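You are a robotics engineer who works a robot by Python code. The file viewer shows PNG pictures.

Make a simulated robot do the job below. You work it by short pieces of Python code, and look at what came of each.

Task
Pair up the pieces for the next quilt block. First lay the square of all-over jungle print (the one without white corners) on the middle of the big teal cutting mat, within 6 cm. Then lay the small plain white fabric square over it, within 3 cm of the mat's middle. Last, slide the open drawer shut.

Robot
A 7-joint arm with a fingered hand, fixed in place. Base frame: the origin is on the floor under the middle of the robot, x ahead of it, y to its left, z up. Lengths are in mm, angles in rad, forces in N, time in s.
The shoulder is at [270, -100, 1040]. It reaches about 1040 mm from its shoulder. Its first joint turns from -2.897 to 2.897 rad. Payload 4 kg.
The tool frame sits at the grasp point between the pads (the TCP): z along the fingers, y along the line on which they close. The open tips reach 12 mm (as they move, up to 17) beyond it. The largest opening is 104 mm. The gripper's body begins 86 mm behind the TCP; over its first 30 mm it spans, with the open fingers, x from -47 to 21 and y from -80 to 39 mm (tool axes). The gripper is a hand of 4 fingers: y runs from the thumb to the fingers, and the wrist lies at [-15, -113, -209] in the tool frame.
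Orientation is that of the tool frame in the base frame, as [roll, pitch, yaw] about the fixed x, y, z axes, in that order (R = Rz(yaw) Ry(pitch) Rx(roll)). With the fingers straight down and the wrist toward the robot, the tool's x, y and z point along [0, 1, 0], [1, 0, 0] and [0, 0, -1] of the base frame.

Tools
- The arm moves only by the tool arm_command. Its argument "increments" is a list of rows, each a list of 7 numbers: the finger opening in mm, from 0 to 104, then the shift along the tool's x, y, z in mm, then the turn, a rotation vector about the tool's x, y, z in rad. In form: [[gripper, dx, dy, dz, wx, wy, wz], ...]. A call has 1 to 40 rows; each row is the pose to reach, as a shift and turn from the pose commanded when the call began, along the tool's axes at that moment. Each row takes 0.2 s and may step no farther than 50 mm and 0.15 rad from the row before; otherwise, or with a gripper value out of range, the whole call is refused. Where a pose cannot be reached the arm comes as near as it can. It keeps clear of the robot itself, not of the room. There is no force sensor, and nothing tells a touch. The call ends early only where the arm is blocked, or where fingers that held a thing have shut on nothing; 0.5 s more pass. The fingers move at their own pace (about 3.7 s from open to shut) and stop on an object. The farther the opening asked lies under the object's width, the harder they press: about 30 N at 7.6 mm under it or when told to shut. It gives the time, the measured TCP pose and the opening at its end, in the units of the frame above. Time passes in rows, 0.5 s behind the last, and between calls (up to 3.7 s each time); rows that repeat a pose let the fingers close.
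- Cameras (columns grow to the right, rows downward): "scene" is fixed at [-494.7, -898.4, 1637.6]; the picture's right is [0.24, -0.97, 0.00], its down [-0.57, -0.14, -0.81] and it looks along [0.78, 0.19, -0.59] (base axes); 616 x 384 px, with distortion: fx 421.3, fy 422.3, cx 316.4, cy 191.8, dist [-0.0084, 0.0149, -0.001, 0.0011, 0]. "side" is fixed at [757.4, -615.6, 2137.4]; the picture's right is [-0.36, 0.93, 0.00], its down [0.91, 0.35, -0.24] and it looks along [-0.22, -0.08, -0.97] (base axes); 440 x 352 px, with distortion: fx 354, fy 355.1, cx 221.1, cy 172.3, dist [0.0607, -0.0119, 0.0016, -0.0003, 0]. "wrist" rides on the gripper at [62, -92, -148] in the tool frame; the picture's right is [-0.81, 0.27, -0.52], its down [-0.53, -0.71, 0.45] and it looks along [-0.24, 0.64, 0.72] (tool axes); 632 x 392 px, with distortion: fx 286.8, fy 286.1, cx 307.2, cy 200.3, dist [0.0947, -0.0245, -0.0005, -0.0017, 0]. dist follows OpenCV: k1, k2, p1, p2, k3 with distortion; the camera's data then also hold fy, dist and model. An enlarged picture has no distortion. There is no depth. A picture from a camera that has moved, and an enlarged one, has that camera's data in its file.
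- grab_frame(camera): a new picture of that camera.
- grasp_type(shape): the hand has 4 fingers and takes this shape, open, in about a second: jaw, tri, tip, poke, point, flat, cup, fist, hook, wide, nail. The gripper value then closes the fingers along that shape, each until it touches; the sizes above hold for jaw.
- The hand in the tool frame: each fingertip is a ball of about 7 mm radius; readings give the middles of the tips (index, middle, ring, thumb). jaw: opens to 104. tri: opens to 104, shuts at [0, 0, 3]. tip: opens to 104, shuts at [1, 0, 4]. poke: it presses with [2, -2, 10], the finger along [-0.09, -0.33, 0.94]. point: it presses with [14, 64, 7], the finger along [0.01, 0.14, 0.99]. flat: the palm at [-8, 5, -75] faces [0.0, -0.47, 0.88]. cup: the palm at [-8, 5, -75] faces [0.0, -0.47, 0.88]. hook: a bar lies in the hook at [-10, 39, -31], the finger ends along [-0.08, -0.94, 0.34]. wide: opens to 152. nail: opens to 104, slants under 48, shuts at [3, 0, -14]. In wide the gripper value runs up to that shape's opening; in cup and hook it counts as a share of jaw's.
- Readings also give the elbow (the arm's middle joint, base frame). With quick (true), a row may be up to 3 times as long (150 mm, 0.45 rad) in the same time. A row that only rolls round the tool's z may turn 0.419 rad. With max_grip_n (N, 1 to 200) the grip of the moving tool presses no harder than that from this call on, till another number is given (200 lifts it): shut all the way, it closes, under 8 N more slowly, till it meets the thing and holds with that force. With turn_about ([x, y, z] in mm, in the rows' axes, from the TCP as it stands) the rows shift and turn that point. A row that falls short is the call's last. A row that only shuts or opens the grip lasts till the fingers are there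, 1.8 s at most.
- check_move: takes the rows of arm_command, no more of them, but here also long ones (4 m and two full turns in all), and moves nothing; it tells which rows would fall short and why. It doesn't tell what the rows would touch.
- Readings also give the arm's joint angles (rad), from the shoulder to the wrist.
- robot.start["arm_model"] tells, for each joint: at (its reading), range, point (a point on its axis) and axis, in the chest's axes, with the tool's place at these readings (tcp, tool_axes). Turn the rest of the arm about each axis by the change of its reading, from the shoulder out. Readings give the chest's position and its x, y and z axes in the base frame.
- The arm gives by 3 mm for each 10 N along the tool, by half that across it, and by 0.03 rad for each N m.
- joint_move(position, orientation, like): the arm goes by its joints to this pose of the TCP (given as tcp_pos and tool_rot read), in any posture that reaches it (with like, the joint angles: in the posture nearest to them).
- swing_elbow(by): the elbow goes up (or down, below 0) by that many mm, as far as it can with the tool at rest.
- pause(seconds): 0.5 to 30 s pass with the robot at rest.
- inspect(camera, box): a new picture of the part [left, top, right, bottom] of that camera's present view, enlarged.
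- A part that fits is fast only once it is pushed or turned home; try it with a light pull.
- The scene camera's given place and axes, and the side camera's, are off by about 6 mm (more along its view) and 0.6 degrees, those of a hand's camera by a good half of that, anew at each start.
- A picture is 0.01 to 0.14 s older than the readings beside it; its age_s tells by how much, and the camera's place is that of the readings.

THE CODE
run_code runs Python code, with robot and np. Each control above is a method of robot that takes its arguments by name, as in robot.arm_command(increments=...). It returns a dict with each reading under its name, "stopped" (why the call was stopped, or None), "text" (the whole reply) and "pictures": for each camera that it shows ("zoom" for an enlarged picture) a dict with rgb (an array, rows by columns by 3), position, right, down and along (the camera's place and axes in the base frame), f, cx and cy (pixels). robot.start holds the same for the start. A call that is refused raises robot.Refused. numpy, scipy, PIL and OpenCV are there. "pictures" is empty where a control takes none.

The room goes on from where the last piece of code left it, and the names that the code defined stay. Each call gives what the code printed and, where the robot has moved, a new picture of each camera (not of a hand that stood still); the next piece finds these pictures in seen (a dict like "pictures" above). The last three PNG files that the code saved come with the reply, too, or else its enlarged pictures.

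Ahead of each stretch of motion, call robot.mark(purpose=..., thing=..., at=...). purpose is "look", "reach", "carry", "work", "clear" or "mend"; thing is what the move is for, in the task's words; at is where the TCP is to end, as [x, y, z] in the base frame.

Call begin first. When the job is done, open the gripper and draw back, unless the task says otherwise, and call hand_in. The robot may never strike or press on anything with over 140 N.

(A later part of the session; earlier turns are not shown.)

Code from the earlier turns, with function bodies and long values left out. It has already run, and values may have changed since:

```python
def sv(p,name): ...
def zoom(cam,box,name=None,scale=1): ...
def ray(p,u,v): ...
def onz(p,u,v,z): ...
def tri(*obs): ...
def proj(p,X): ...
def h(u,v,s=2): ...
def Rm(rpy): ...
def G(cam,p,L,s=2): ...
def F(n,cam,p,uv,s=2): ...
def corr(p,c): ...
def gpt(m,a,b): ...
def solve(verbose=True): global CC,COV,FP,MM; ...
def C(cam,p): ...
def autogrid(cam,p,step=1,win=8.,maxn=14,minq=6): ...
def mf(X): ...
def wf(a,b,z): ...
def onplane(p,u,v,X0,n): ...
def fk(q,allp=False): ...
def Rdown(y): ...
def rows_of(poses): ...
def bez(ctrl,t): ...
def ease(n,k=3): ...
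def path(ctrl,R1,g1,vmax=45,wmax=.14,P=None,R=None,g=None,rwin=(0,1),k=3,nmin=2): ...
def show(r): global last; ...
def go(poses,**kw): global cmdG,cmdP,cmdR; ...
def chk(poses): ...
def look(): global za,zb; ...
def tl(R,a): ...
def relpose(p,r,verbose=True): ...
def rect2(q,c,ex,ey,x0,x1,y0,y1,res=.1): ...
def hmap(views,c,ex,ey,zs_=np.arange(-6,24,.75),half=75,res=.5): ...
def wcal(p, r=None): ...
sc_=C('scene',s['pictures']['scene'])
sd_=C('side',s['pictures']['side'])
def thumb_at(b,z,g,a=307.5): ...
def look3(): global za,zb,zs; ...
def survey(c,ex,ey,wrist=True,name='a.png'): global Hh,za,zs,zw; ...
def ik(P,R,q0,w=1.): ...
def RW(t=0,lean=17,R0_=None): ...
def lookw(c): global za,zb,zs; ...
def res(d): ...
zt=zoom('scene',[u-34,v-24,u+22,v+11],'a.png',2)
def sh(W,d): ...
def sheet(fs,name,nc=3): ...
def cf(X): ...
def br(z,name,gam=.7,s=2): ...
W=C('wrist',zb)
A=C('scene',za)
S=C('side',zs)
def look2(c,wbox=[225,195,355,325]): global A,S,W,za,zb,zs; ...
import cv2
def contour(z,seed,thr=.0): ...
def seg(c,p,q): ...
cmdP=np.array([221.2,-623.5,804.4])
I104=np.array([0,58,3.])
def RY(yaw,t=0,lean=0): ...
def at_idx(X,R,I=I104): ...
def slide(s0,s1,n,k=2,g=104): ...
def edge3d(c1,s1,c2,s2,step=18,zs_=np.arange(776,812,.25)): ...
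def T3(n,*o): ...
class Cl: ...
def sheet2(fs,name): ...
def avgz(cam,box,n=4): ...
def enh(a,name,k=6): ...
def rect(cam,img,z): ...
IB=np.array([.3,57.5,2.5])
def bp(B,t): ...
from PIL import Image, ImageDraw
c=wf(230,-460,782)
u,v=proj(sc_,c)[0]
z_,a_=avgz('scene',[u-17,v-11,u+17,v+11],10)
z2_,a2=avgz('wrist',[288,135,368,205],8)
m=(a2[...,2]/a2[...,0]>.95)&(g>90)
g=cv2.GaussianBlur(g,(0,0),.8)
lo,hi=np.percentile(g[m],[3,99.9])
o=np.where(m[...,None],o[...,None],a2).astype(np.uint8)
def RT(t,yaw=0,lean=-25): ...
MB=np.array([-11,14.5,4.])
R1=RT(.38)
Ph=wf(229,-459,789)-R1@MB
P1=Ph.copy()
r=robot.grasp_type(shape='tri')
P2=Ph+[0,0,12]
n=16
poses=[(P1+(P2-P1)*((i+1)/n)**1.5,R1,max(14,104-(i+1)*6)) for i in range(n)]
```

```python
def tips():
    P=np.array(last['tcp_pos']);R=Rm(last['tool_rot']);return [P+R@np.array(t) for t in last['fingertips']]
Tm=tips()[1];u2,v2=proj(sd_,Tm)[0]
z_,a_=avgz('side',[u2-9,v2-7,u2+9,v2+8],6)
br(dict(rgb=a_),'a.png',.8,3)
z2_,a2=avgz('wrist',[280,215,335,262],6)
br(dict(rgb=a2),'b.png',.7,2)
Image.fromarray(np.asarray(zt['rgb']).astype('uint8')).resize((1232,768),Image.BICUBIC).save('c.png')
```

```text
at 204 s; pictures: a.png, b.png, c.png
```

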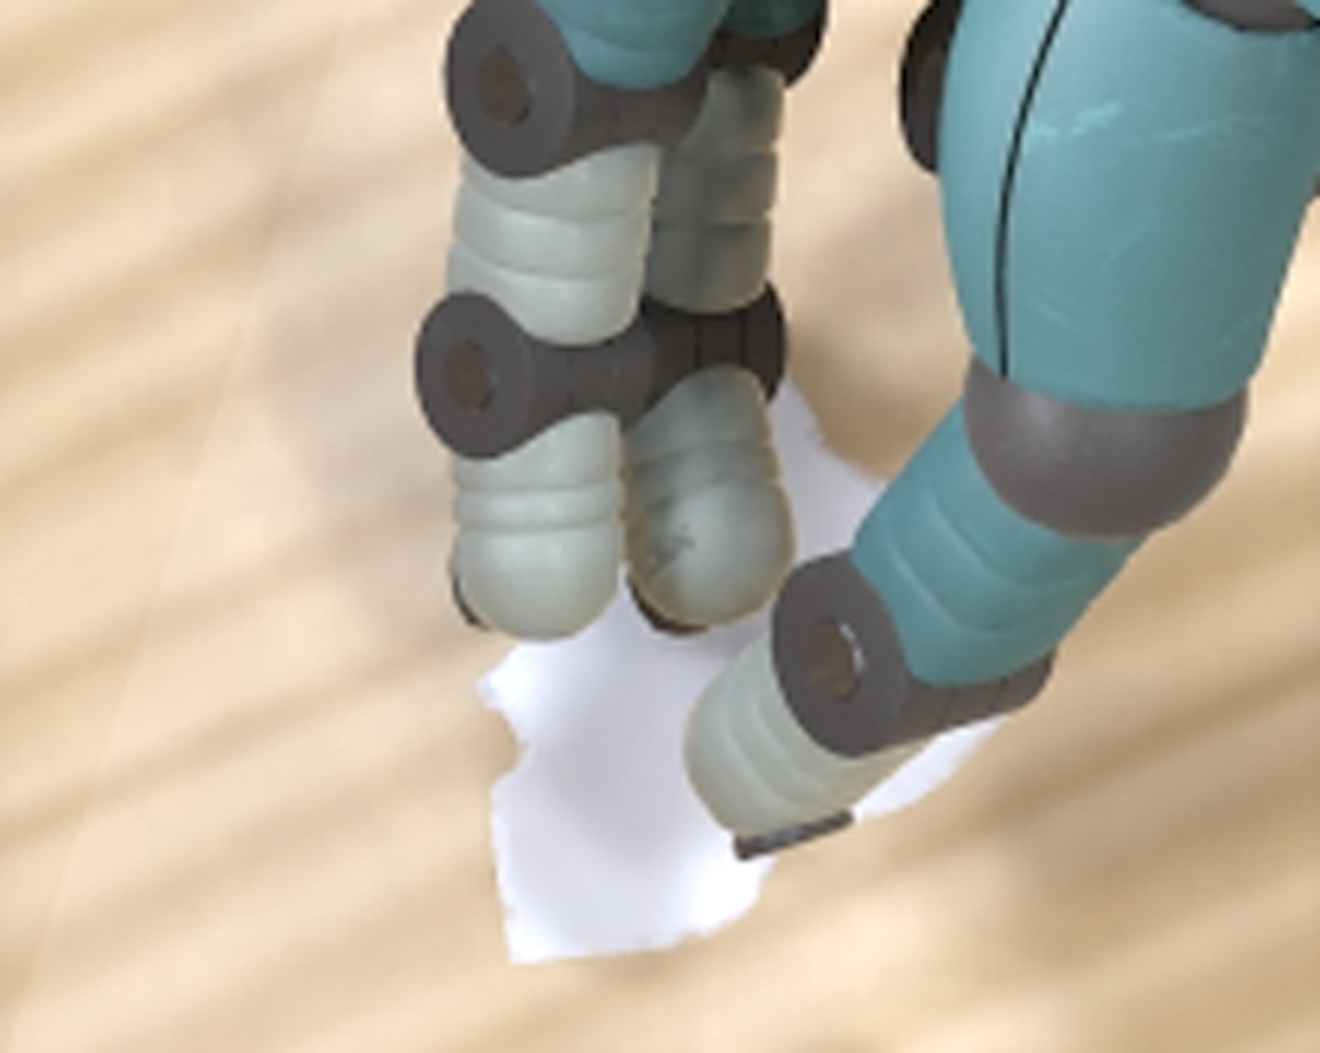

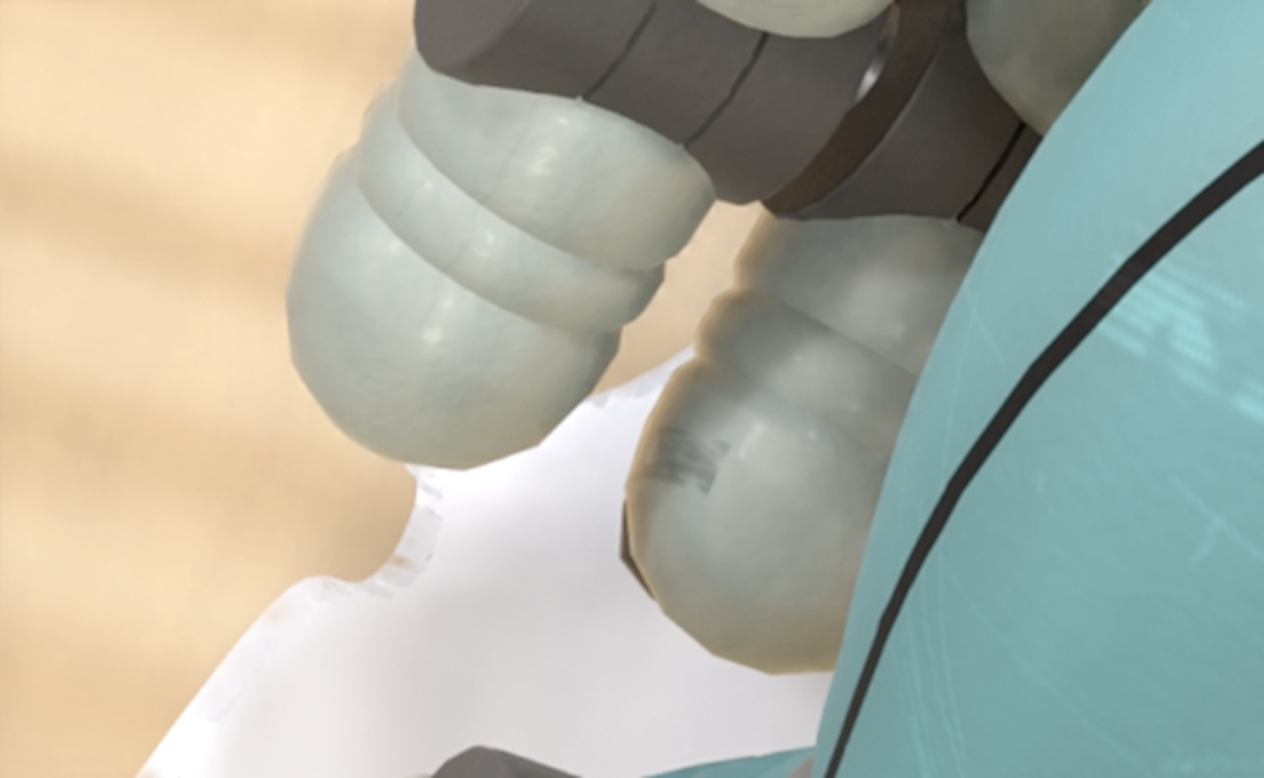

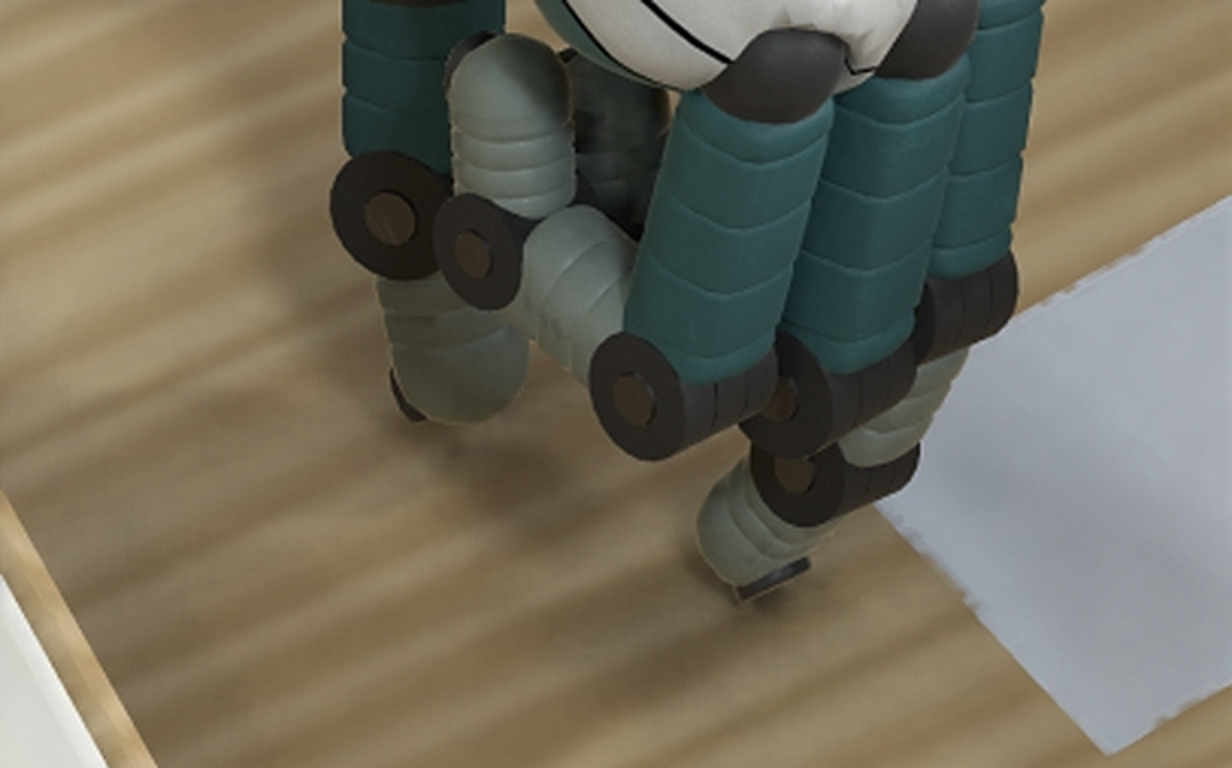

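```python
names=['A2','B2','S2','Bd','Bw','Ad','Wb','T','T2','W2','A1','S1','Wz','zc','zz2','zh2']
ims=[]
for n in names:
    v=globals()[n]
    if 'rgb' not in v: print(n,list(v)[:5]);continue
    im=Image.fromarray(np.asarray(v['rgb']).astype('uint8')).resize((400,270));ImageDraw.Draw(im).text((5,5),n,fill=(255,0,0));ims.append(im)
M=Image.new('RGB',(1600,1080))
for i,im in enumerate(ims): M.paste(im,((i%4)*400,(i//4)*270))
M.save('a.png')
```

```text
at 204 s; pictures: a.png
```

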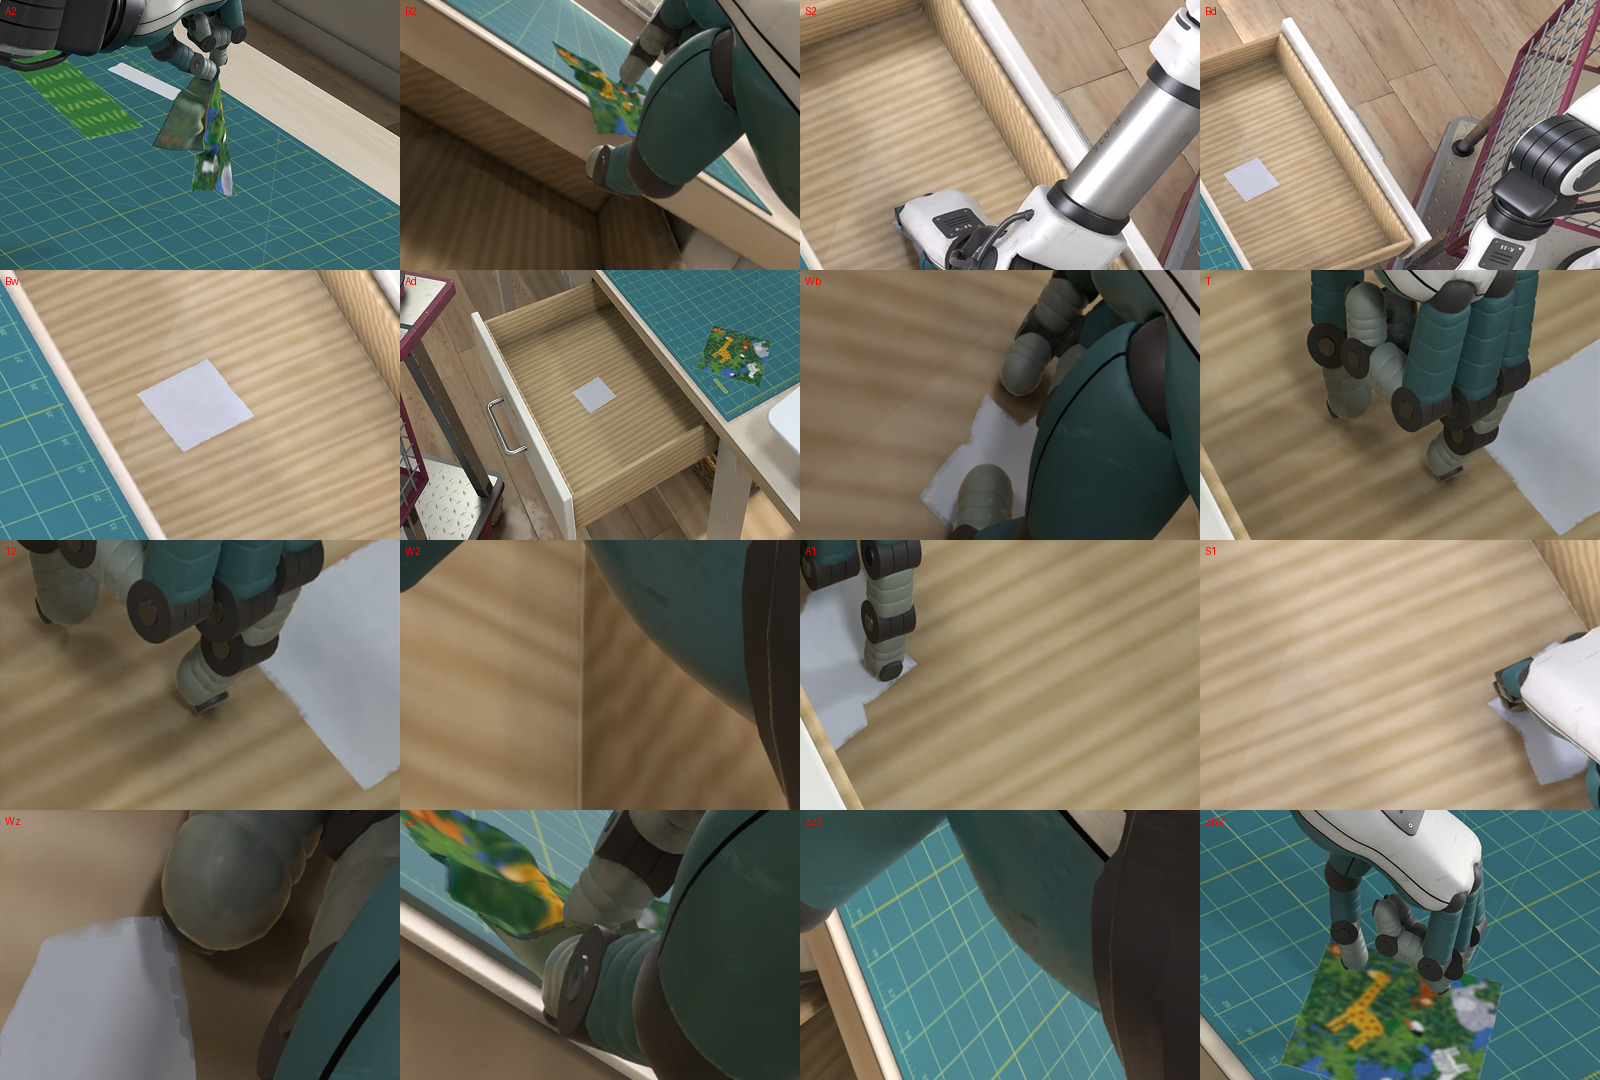

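```python
print(I104,IB)
c=wf(400,-480,782);u2,v2=proj(sd_,c)[0]
zs=zoom('side',[u2-30,v2-24,u2+30,v2+24]);S=C('side',zs)
zb=zoom('wrist',[270,20,510,170]);W=C('wrist',zb)
for cam,z,name in((S,zs,'b.png'),(W,zb,'c.png')):
    br(z,name,.8);im=Image.open(name);d=ImageDraw.Draw(im)
    for a_ in (395,405,415):
        for b_ in range(-540,-400,20):
            p=(proj(cam,wf(a_,b_,781.5))[0]+.5)*2-.5;d.ellipse([p[0]-2,p[1]-2,p[0]+2,p[1]+2],fill=(255,0,0) if a_==405 else (0,0,255))
    im.save(name)
```

```text
[ 0. 58.  3.] [ 0.3 57.5  2.5]
at 204 s; pictures: b.png, c.png
```

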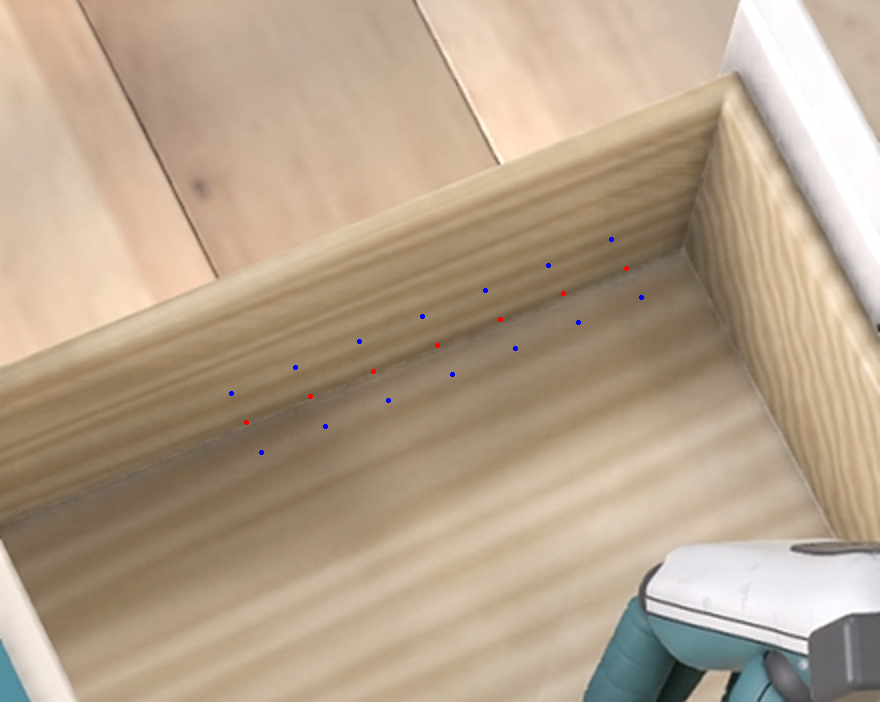

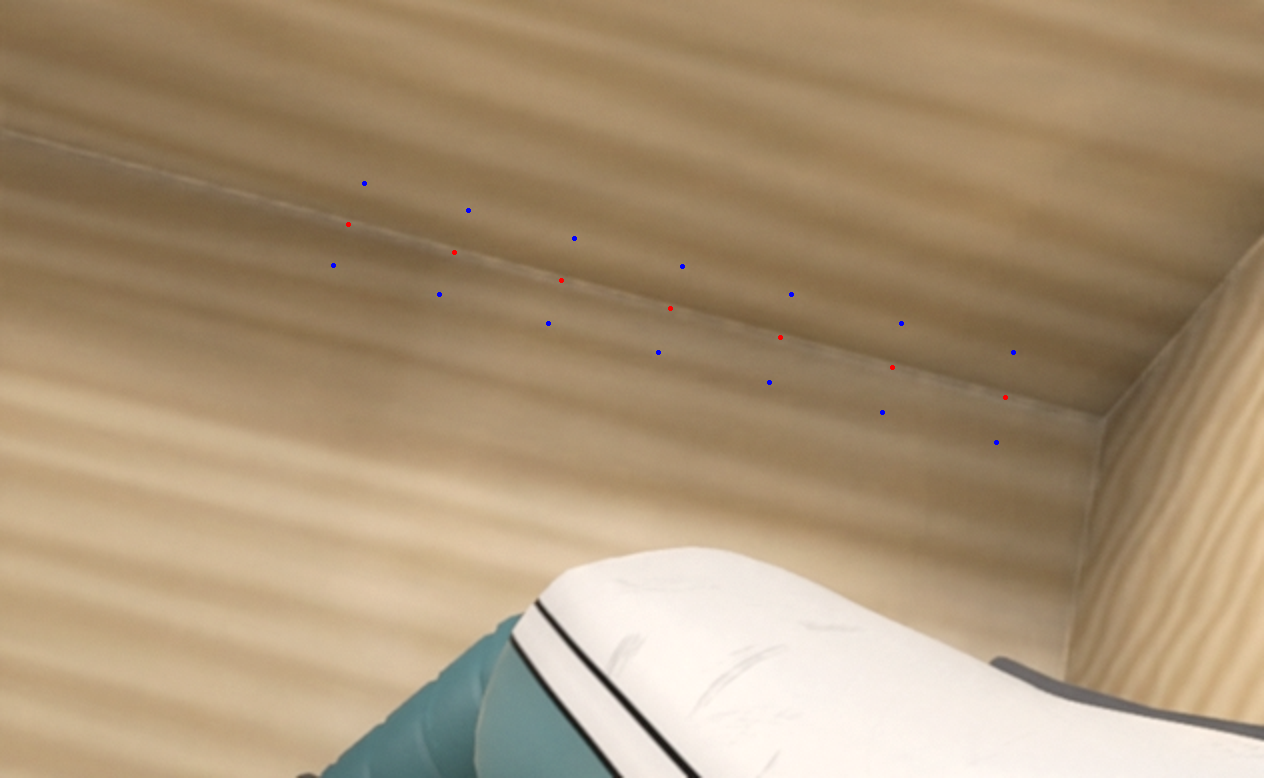

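```python
B0=wf(227,-459,786.3)
Pd,Rd,_=bp(B0,.07)
P1=Pd+[0,0,28]
poses=path([cmdP+[0,0,14],P1],Rd,14,vmax=25)
chk(poses)
robot.mark(purpose='reach',thing='small plain white fabric square',at=list(map(float,Pd)))
go(poses,max_grip_n=1)
r=robot.grasp_type(shape='tip');cmdG=104;show(r)
poses=[bp(B0+[0,0,z],.07) for z in (20,12,6,2,0)]
B1=wf(227+138,-459-22,786.3)
poses+=[bp(B0+(B1-B0)*e,.07) for e in ease(16,3)]
chk(poses)
robot.mark(purpose='work',thing='small plain white fabric square',at=list(map(float,poses[-1][0])))
go(poses,max_grip_n=1)
print(mf(tips()[0]))
look2(wf(365,-481,785),[255,130,385,250])
```

```text
6 every row is in reach
fingertips at the last pose, as now bent (base frame): [[199.0, -614.0, 816.0], [190.0, -598.0, 817.0], [197.0, -576.0, 877.0], [219.0, -592.0, 819.0]]
time_s: 205.8
tcp_pos: [206.4, -598.6, 821.4]
tool_rot: [-3.071, -0.006, -1.064]
finger_gap: 14.5
shape: tri
fingertips: [[9.5, 14.1, 4.4], [-9.3, 13.6, 2.6], [-25.0, -6.9, -54.5], [0.6, -15.1, 3.4]]
joint angles: [-0.782, -0.908, -2.093, 2.203, -1.714, 1.204, 2.429]
elbow: [49.4, -369.6, 1286.6]
joints allow a turn about the tool's z of: [1.396, -2.618]
chest position: [271.3, -2.8, 1038.1]
chest axes: [[1.0, 0.0, -0.001], [0.0, 1.0, 0.0021], [0.001, -0.0021, 1.0]]
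stopped None cmd [ 207.1 -599.1  820.8] err [-0.7  0.5  0.6] rot err [ 0.001  0.006 -0.004]
tips world [[199.0, -613.6, 816.1], [190.2, -597.0, 817.8], [196.8, -575.0, 876.1], [220.1, -591.7, 819.1]]
time_s: 206.7
tcp_pos: [207.1, -597.8, 821.2]
tool_rot: [-3.071, -0.004, -1.064]
finger_gap: 102.6
shape: tip
fingertips: [[0.9, 57.7, 3.1], [-10.0, -4.0, -45.0], [-25.0, -6.9, -54.5], [0.2, -58.5, 1.9]]
joint angles: [-0.782, -0.908, -2.093, 2.204, -1.714, 1.206, 2.431]
elbow: [46.6, -368.3, 1287.0]
chest position: [271.4, -2.9, 1038.1]
chest axes: [[1.0, 0.0, -0.001], [0.0, 1.0, 0.0021], [0.001, -0.0021, 1.0]]
stopped None cmd [ 207.1 -599.1  820.8] err [-0.   1.3  0.4] rot err [ 0.001  0.004 -0.004]
tips world [[157.4, -626.4, 814.0], [202.9, -588.5, 866.3], [197.5, -574.3, 876.0], [258.3, -569.6, 823.4]]
21 every row is in reach
fingertips at the last pose, as now bent (base frame): [[44.0, -710.0, 786.0], [90.0, -673.0, 839.0], [84.0, -658.0, 849.0], [145.0, -653.0, 796.0]]
time_s: 211.4
tcp_pos: [94.0, -682.2, 796.2]
tool_rot: [-3.082, -0.005, -1.062]
finger_gap: 91.1
shape: tip
fingertips: [[1.1, 50.7, 3.3], [-9.3, -4.7, -47.3], [-25.0, -6.9, -54.5], [0.4, -60.1, 1.9]]
joint angles: [-0.71, -1.012, -2.203, 1.915, -1.785, 1.086, 2.149]
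elbow: [6.4, -367.6, 1245.5]
joints allow a turn about the tool's z of: [1.745, -1.222]
chest position: [271.3, -2.6, 1038.2]
chest axes: [[1.0, 0.0, -0.0009], [0.0, 1.0, 0.0018], [0.0009, -0.0018, 1.0]]
stopped None cmd [  93.8 -680.8  792.8] err [ 0.2 -1.4  3.4] rot err [-0.01   0.005 -0.006]
tips world [[50.5, -707.7, 789.9], [91.0, -673.0, 843.6], [84.9, -658.4, 850.9], [146.7, -653.3, 797.9]]
[ 359.6 -476.9  789.9]
at 214 s; pictures: scene, wrist, side, a.png, b.png, c.png
```

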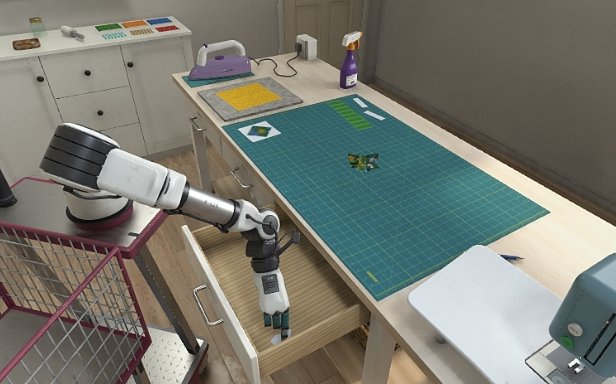

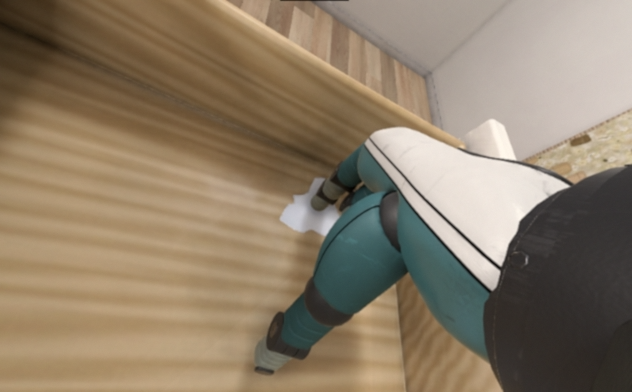

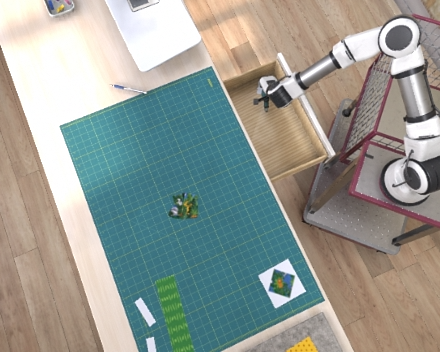

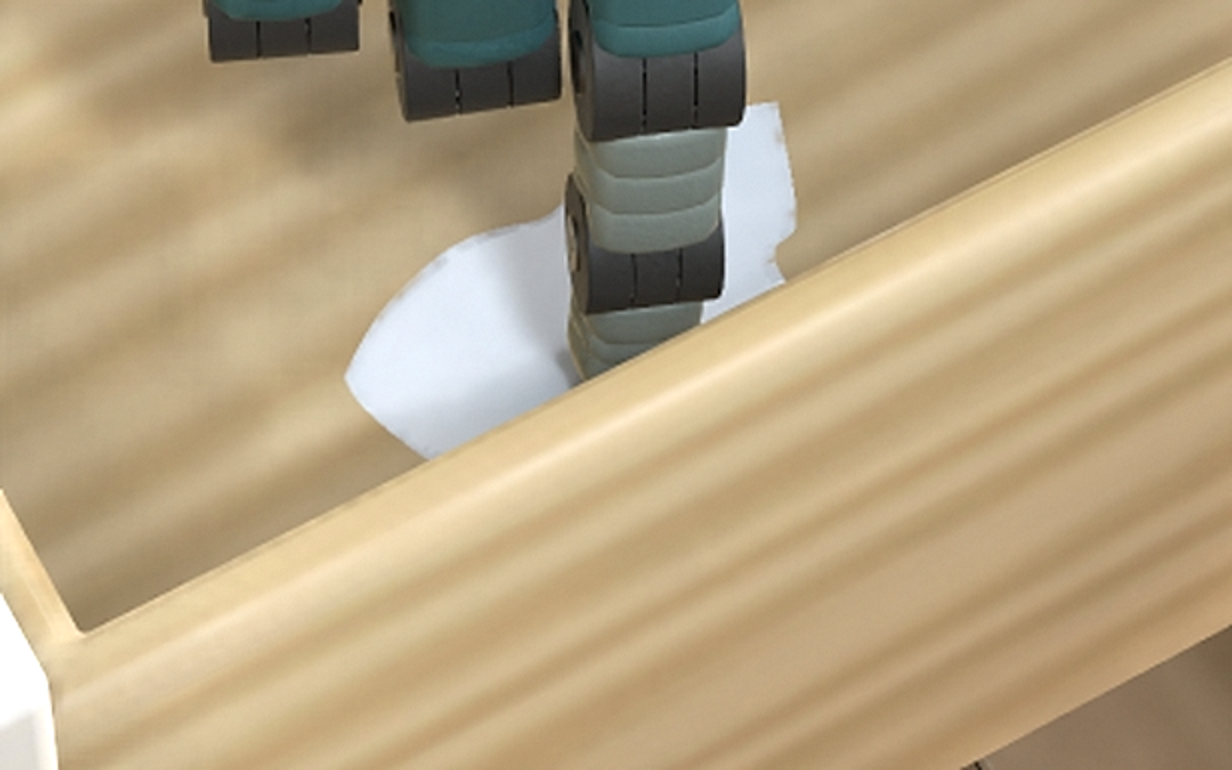

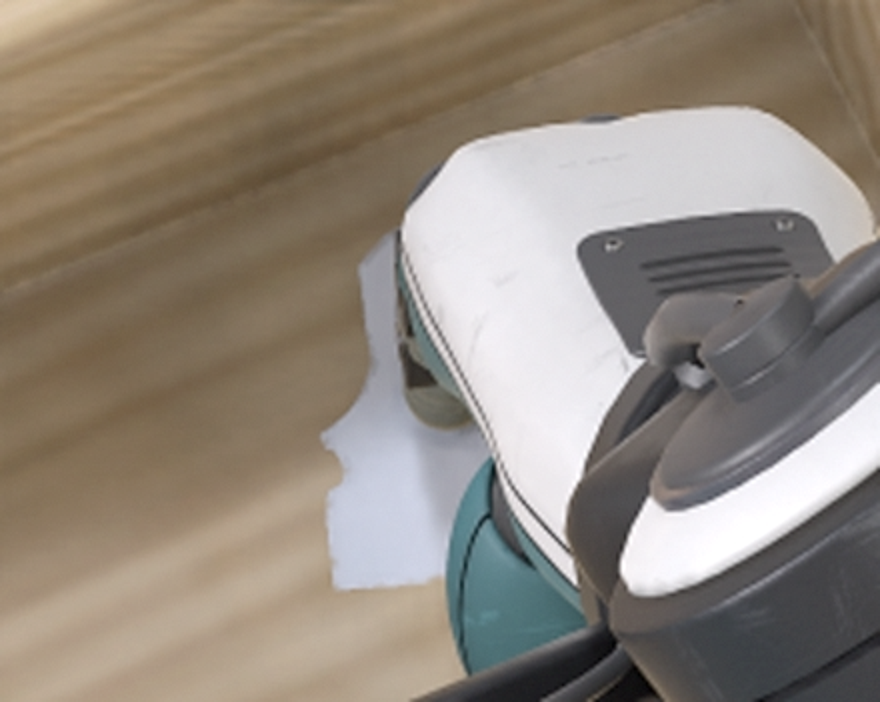

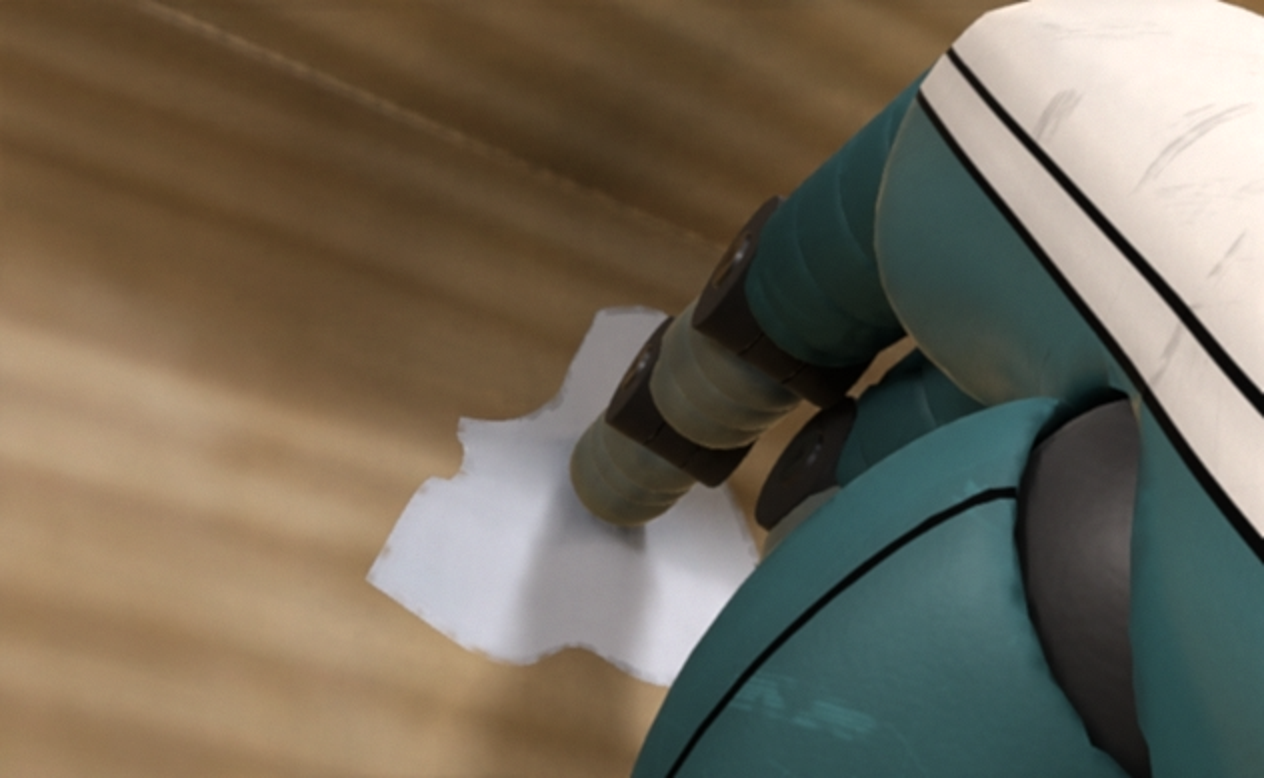

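```python
for n,p in dict(left=(367,578),spike=(460,420),far3=(598,312),far2=(640,306),lobeL=(520,664),notch=(575,645),lobeR=(660,686),wall1=(310,78),wall2=(700,238)).items():
    print('W',n,mf(onz(W,*h(*p),782.1)).round(1))
for n,p in dict(left=(335,589),spike=(321,437),far3=(358,265),far2=(392,232),wall1=(170,224),wall2=(600,45),front=(838,90)).items():
    print('S',n,mf(onz(S,*h(*p),782.1)).round(1))
for n,p in dict(left=(778,102),bot=(344,377),r1=(400,293),r2=(460,240),r3=(545,218),n=(562,205)).items():
    print('A',n,mf(onz(A,*h(*p),782.1)).round(1))
def bq(B,yaw,t=.07,lean=0): R=RY(yaw,t,lean);return (np.array(B)-R@IB,R,104)
Pq,Rq,_=bq(wf(340,-505,795),-88)
chk(path([Pq],Rq,104))
print('camera',mf(Pq+Rq@np.array([62,-92,-148.])),'wrist',mf(Pq+Rq@np.array([-15,-113,-209.])))
za=zoom('scene',[230,195,330,290]);br(za,'a.png',.7)
```

```text
W left [ 338.2 -450.   782.1]
W spike [ 362.3 -458.9  782.1]
W far3 [ 385.4 -476.4  782.1]
W far2 [ 389.  -482.6  782.1]
W lobeL [ 333.6 -469.9  782.1]
W notch [ 338.  -476.8  782.1]
W lobeR [ 336.2 -488.6  782.1]
W wall1 [ 403.2 -433.   782.1]
W wall2 [ 404.2 -491.4  782.1]
S left [ 338.2 -449.9  782.1]
S spike [ 362.  -458.7  782.1]
S far3 [ 385.9 -476.3  782.1]
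S far2 [ 388.8 -483.5  782.1]
S wall1 [ 403.9 -452.7  782.1]
S wall2 [ 404.6 -526.6  782.1]
S front [ 382.7 -557.   782.1]
A left [ 338.5 -449.7  782.1]
A bot [ 345.1 -505.1  782.1]
A r1 [ 339.  -495.5  782.1]
A r2 [ 336.4 -487.1  782.1]
A r3 [ 338.6 -478.1  782.1]
A n [ 338.1 -475.8  782.1]
12 every row is in reach
fingertips at the last pose, as now bent (base frame): [[51.0, -680.0, 793.0], [93.0, -707.0, 849.0], [106.0, -697.0, 858.0], [131.0, -754.0, 805.0]]
camera [ 396.8 -364.3  955.6] wrist [ 319.3 -350.3 1017.9]
at 217 s; pictures: scene, wrist, side, a.png
```

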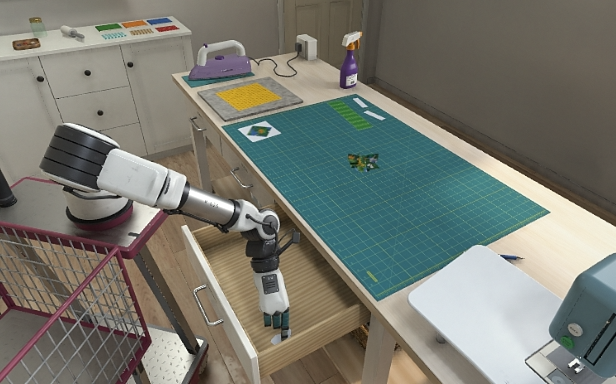

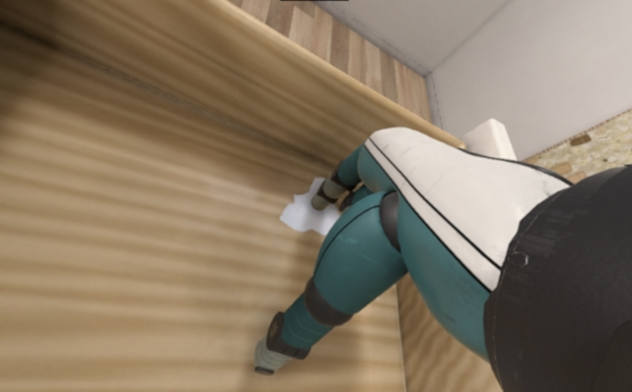

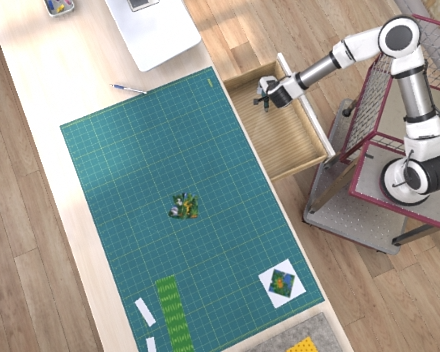

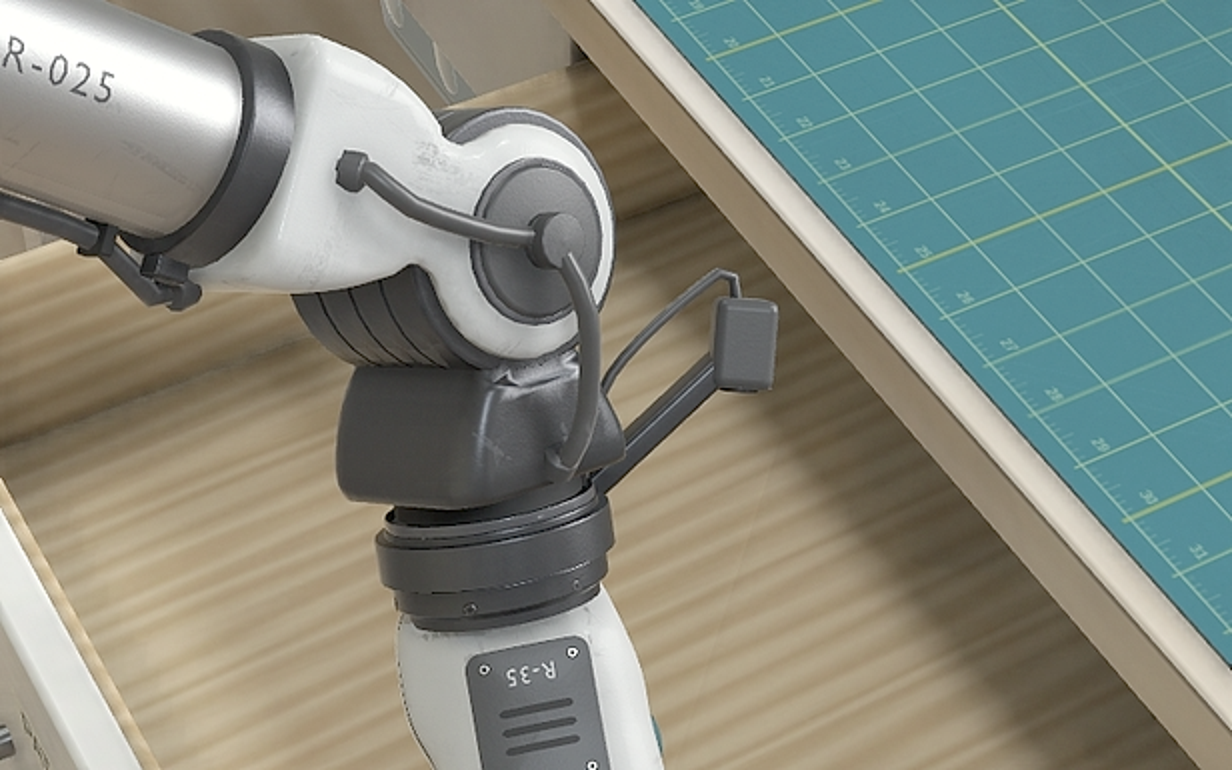

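```python
Bh=wf(327,-477,792.5)
Bc=B1.copy()
poses=[]
E=ease(13,3)
for e in E:
    B=bez([Bc,Bc+[0,0,22],Bh+[0,0,16],Bh],e);f=np.clip((e-.04)/.92,0,1)
    poses.append(bq(B,-16+(-92+16)*f))
poses=[bq(Bc+[0,0,4],-16)]+[(P+[0,0,max(0,5-i*1.2)],R,g) for i,(P,R,g) in enumerate(poses)]
chk(poses)
robot.mark(purpose='reach',thing='small plain white fabric square',at=list(map(float,poses[-1][0])))
go(poses,max_grip_n=1)
print(mf(tips()[0]))
look2(wf(340,-477,790),[235,130,365,250])
```

```text
14 every row is in reach
fingertips at the last pose, as now bent (base frame): [[79.0, -691.0, 792.0], [120.0, -721.0, 847.0], [133.0, -712.0, 855.0], [154.0, -771.0, 802.0]]
time_s: 222.2
tcp_pos: [112.8, -726.4, 798.3]
tool_rot: [-3.067, -0.003, -2.395]
finger_gap: 98.7
shape: tip
fingertips: [[0.0, 57.2, 1.4], [-9.3, -4.7, -47.3], [-25.0, -6.9, -54.5], [-0.1, -58.7, 1.9]]
joint angles: [-1.0, -1.201, -2.251, 1.279, -1.129, 1.639, 2.857]
elbow: [77.4, -457.1, 1169.1]
joints allow a turn about the tool's z of: [0.349, -3.665]
chest position: [270.0, -2.6, 1037.9]
chest axes: [[1.0, 0.0, -0.001], [0.0, 1.0, 0.0026], [0.001, -0.0026, 1.0]]
stopped None cmd [ 112.7 -726.4  799. ] err [ 0.1 -0.  -0.7] rot err [0.005 0.003 0.001]
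tips world [[74.1, -684.6, 792.6], [120.5, -720.8, 845.8], [133.2, -711.4, 853.1], [152.7, -769.4, 800.8]]
[ 326.6 -476.6  792.6]
at 222 s; pictures: scene, wrist, side, a.png, b.png, c.png
```

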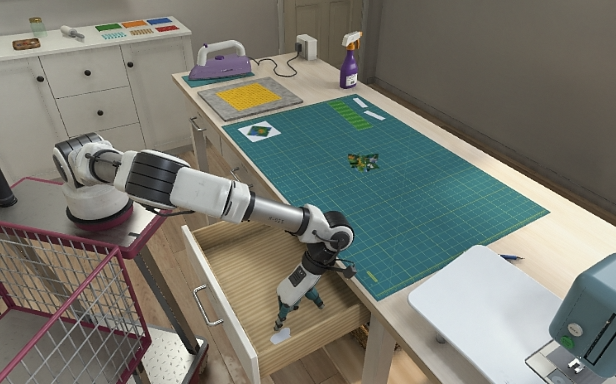

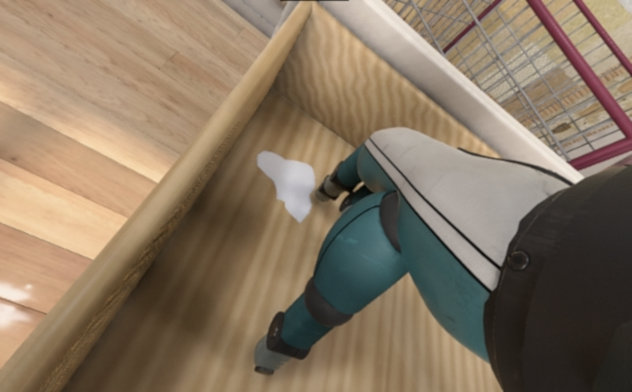

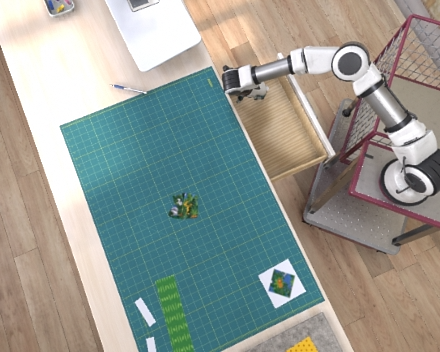

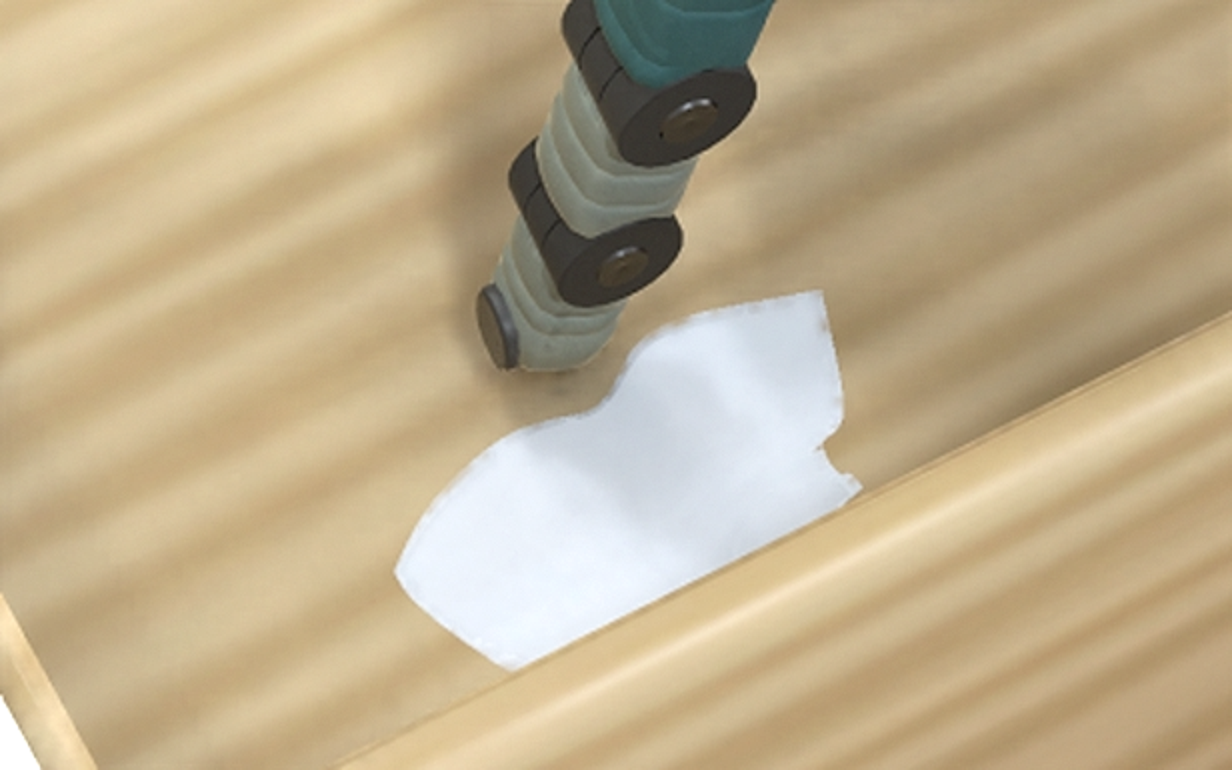

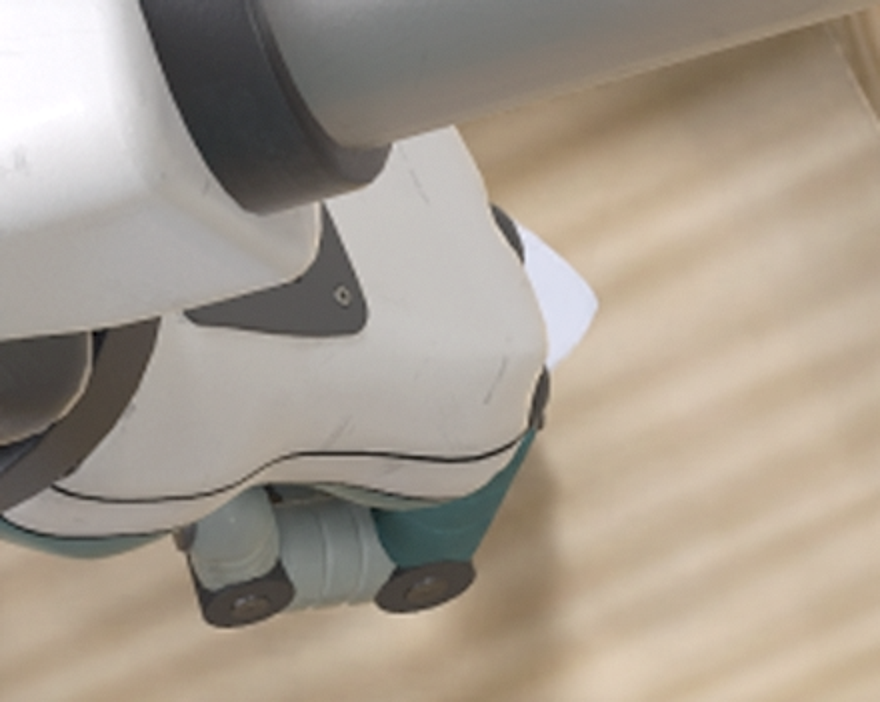

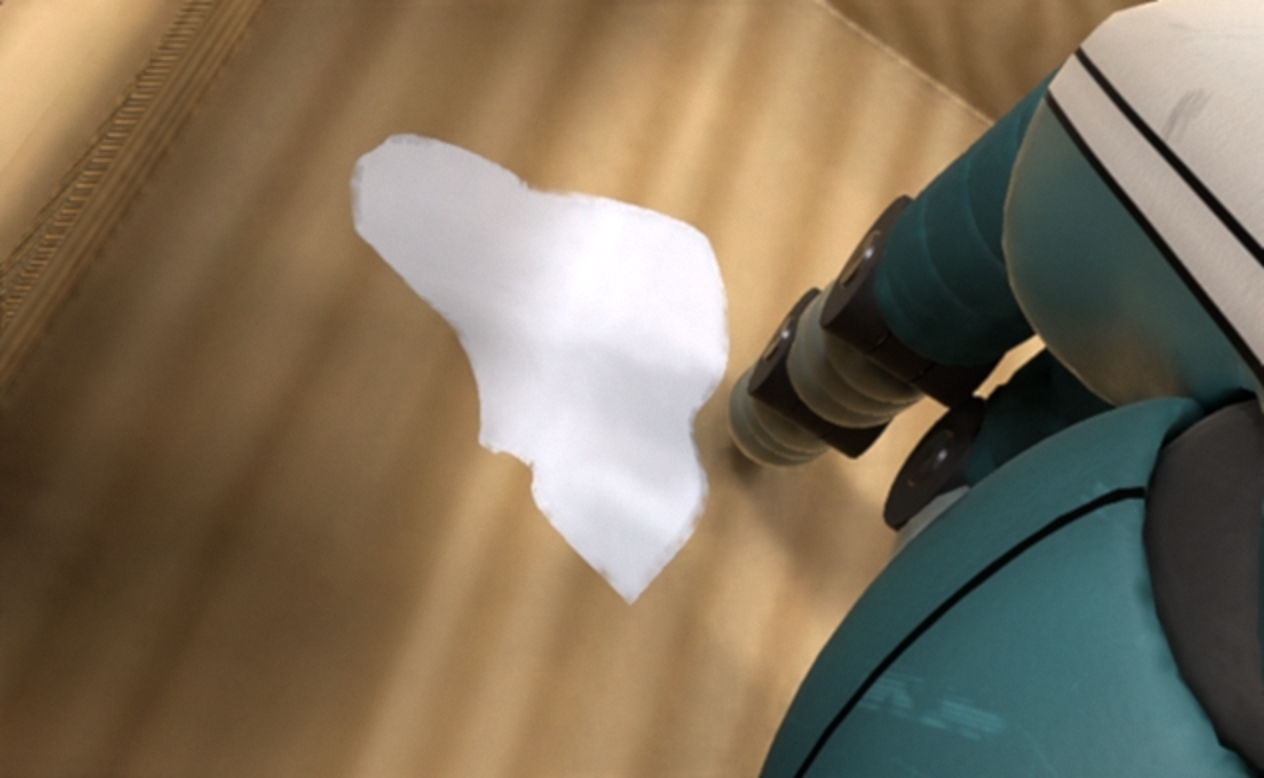

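```python
seq=[(326.5,789),(326.5,785),(328,782),(332,781.5),(337,781.5),(342,781.5),(345,781.5),(346,781.5)]
poses=[bq(wf(a_,-477.5,z_),-92,.078) for a_,z_ in seq]
robot.mark(purpose='work',thing='small plain white fabric square',at=list(map(float,poses[-1][0])))
go(poses,max_grip_n=1)
print(mf(tips()[0]))
look2(wf(348,-477,787),[250,140,350,230])
```

```text
time_s: 224.3
tcp_pos: [100.8, -739.4, 793.0]
tool_rot: [-3.074, 0.002, -2.399]
finger_gap: 98.9
shape: tip
fingertips: [[-0.2, 61.2, 0.8], [-9.3, -4.7, -47.3], [-25.0, -6.9, -54.5], [-0.1, -58.7, 1.9]]
joint angles: [-1.019, -1.234, -2.265, 1.194, -1.14, 1.655, 2.806]
elbow: [79.5, -463.9, 1156.4]
joints allow a turn about the tool's z of: [0.524, -3.491]
chest position: [271.2, -2.0, 1040.2]
chest axes: [[1.0, 0.0, -0.001], [0.0, 1.0, 0.0021], [0.001, -0.0021, 1.0]]
stopped None cmd [  98.8 -739.4  788.5] err [ 2.  -0.   4.5] rot err [-0.01  -0.002  0.005]
tips world [[59.7, -694.3, 788.1], [108.6, -734.3, 840.5], [121.3, -724.9, 847.9], [140.6, -782.6, 795.1]]
[ 343.6 -479.9  788.1]
at 224 s; pictures: scene, wrist, side, a.png, b.png, c.png
```

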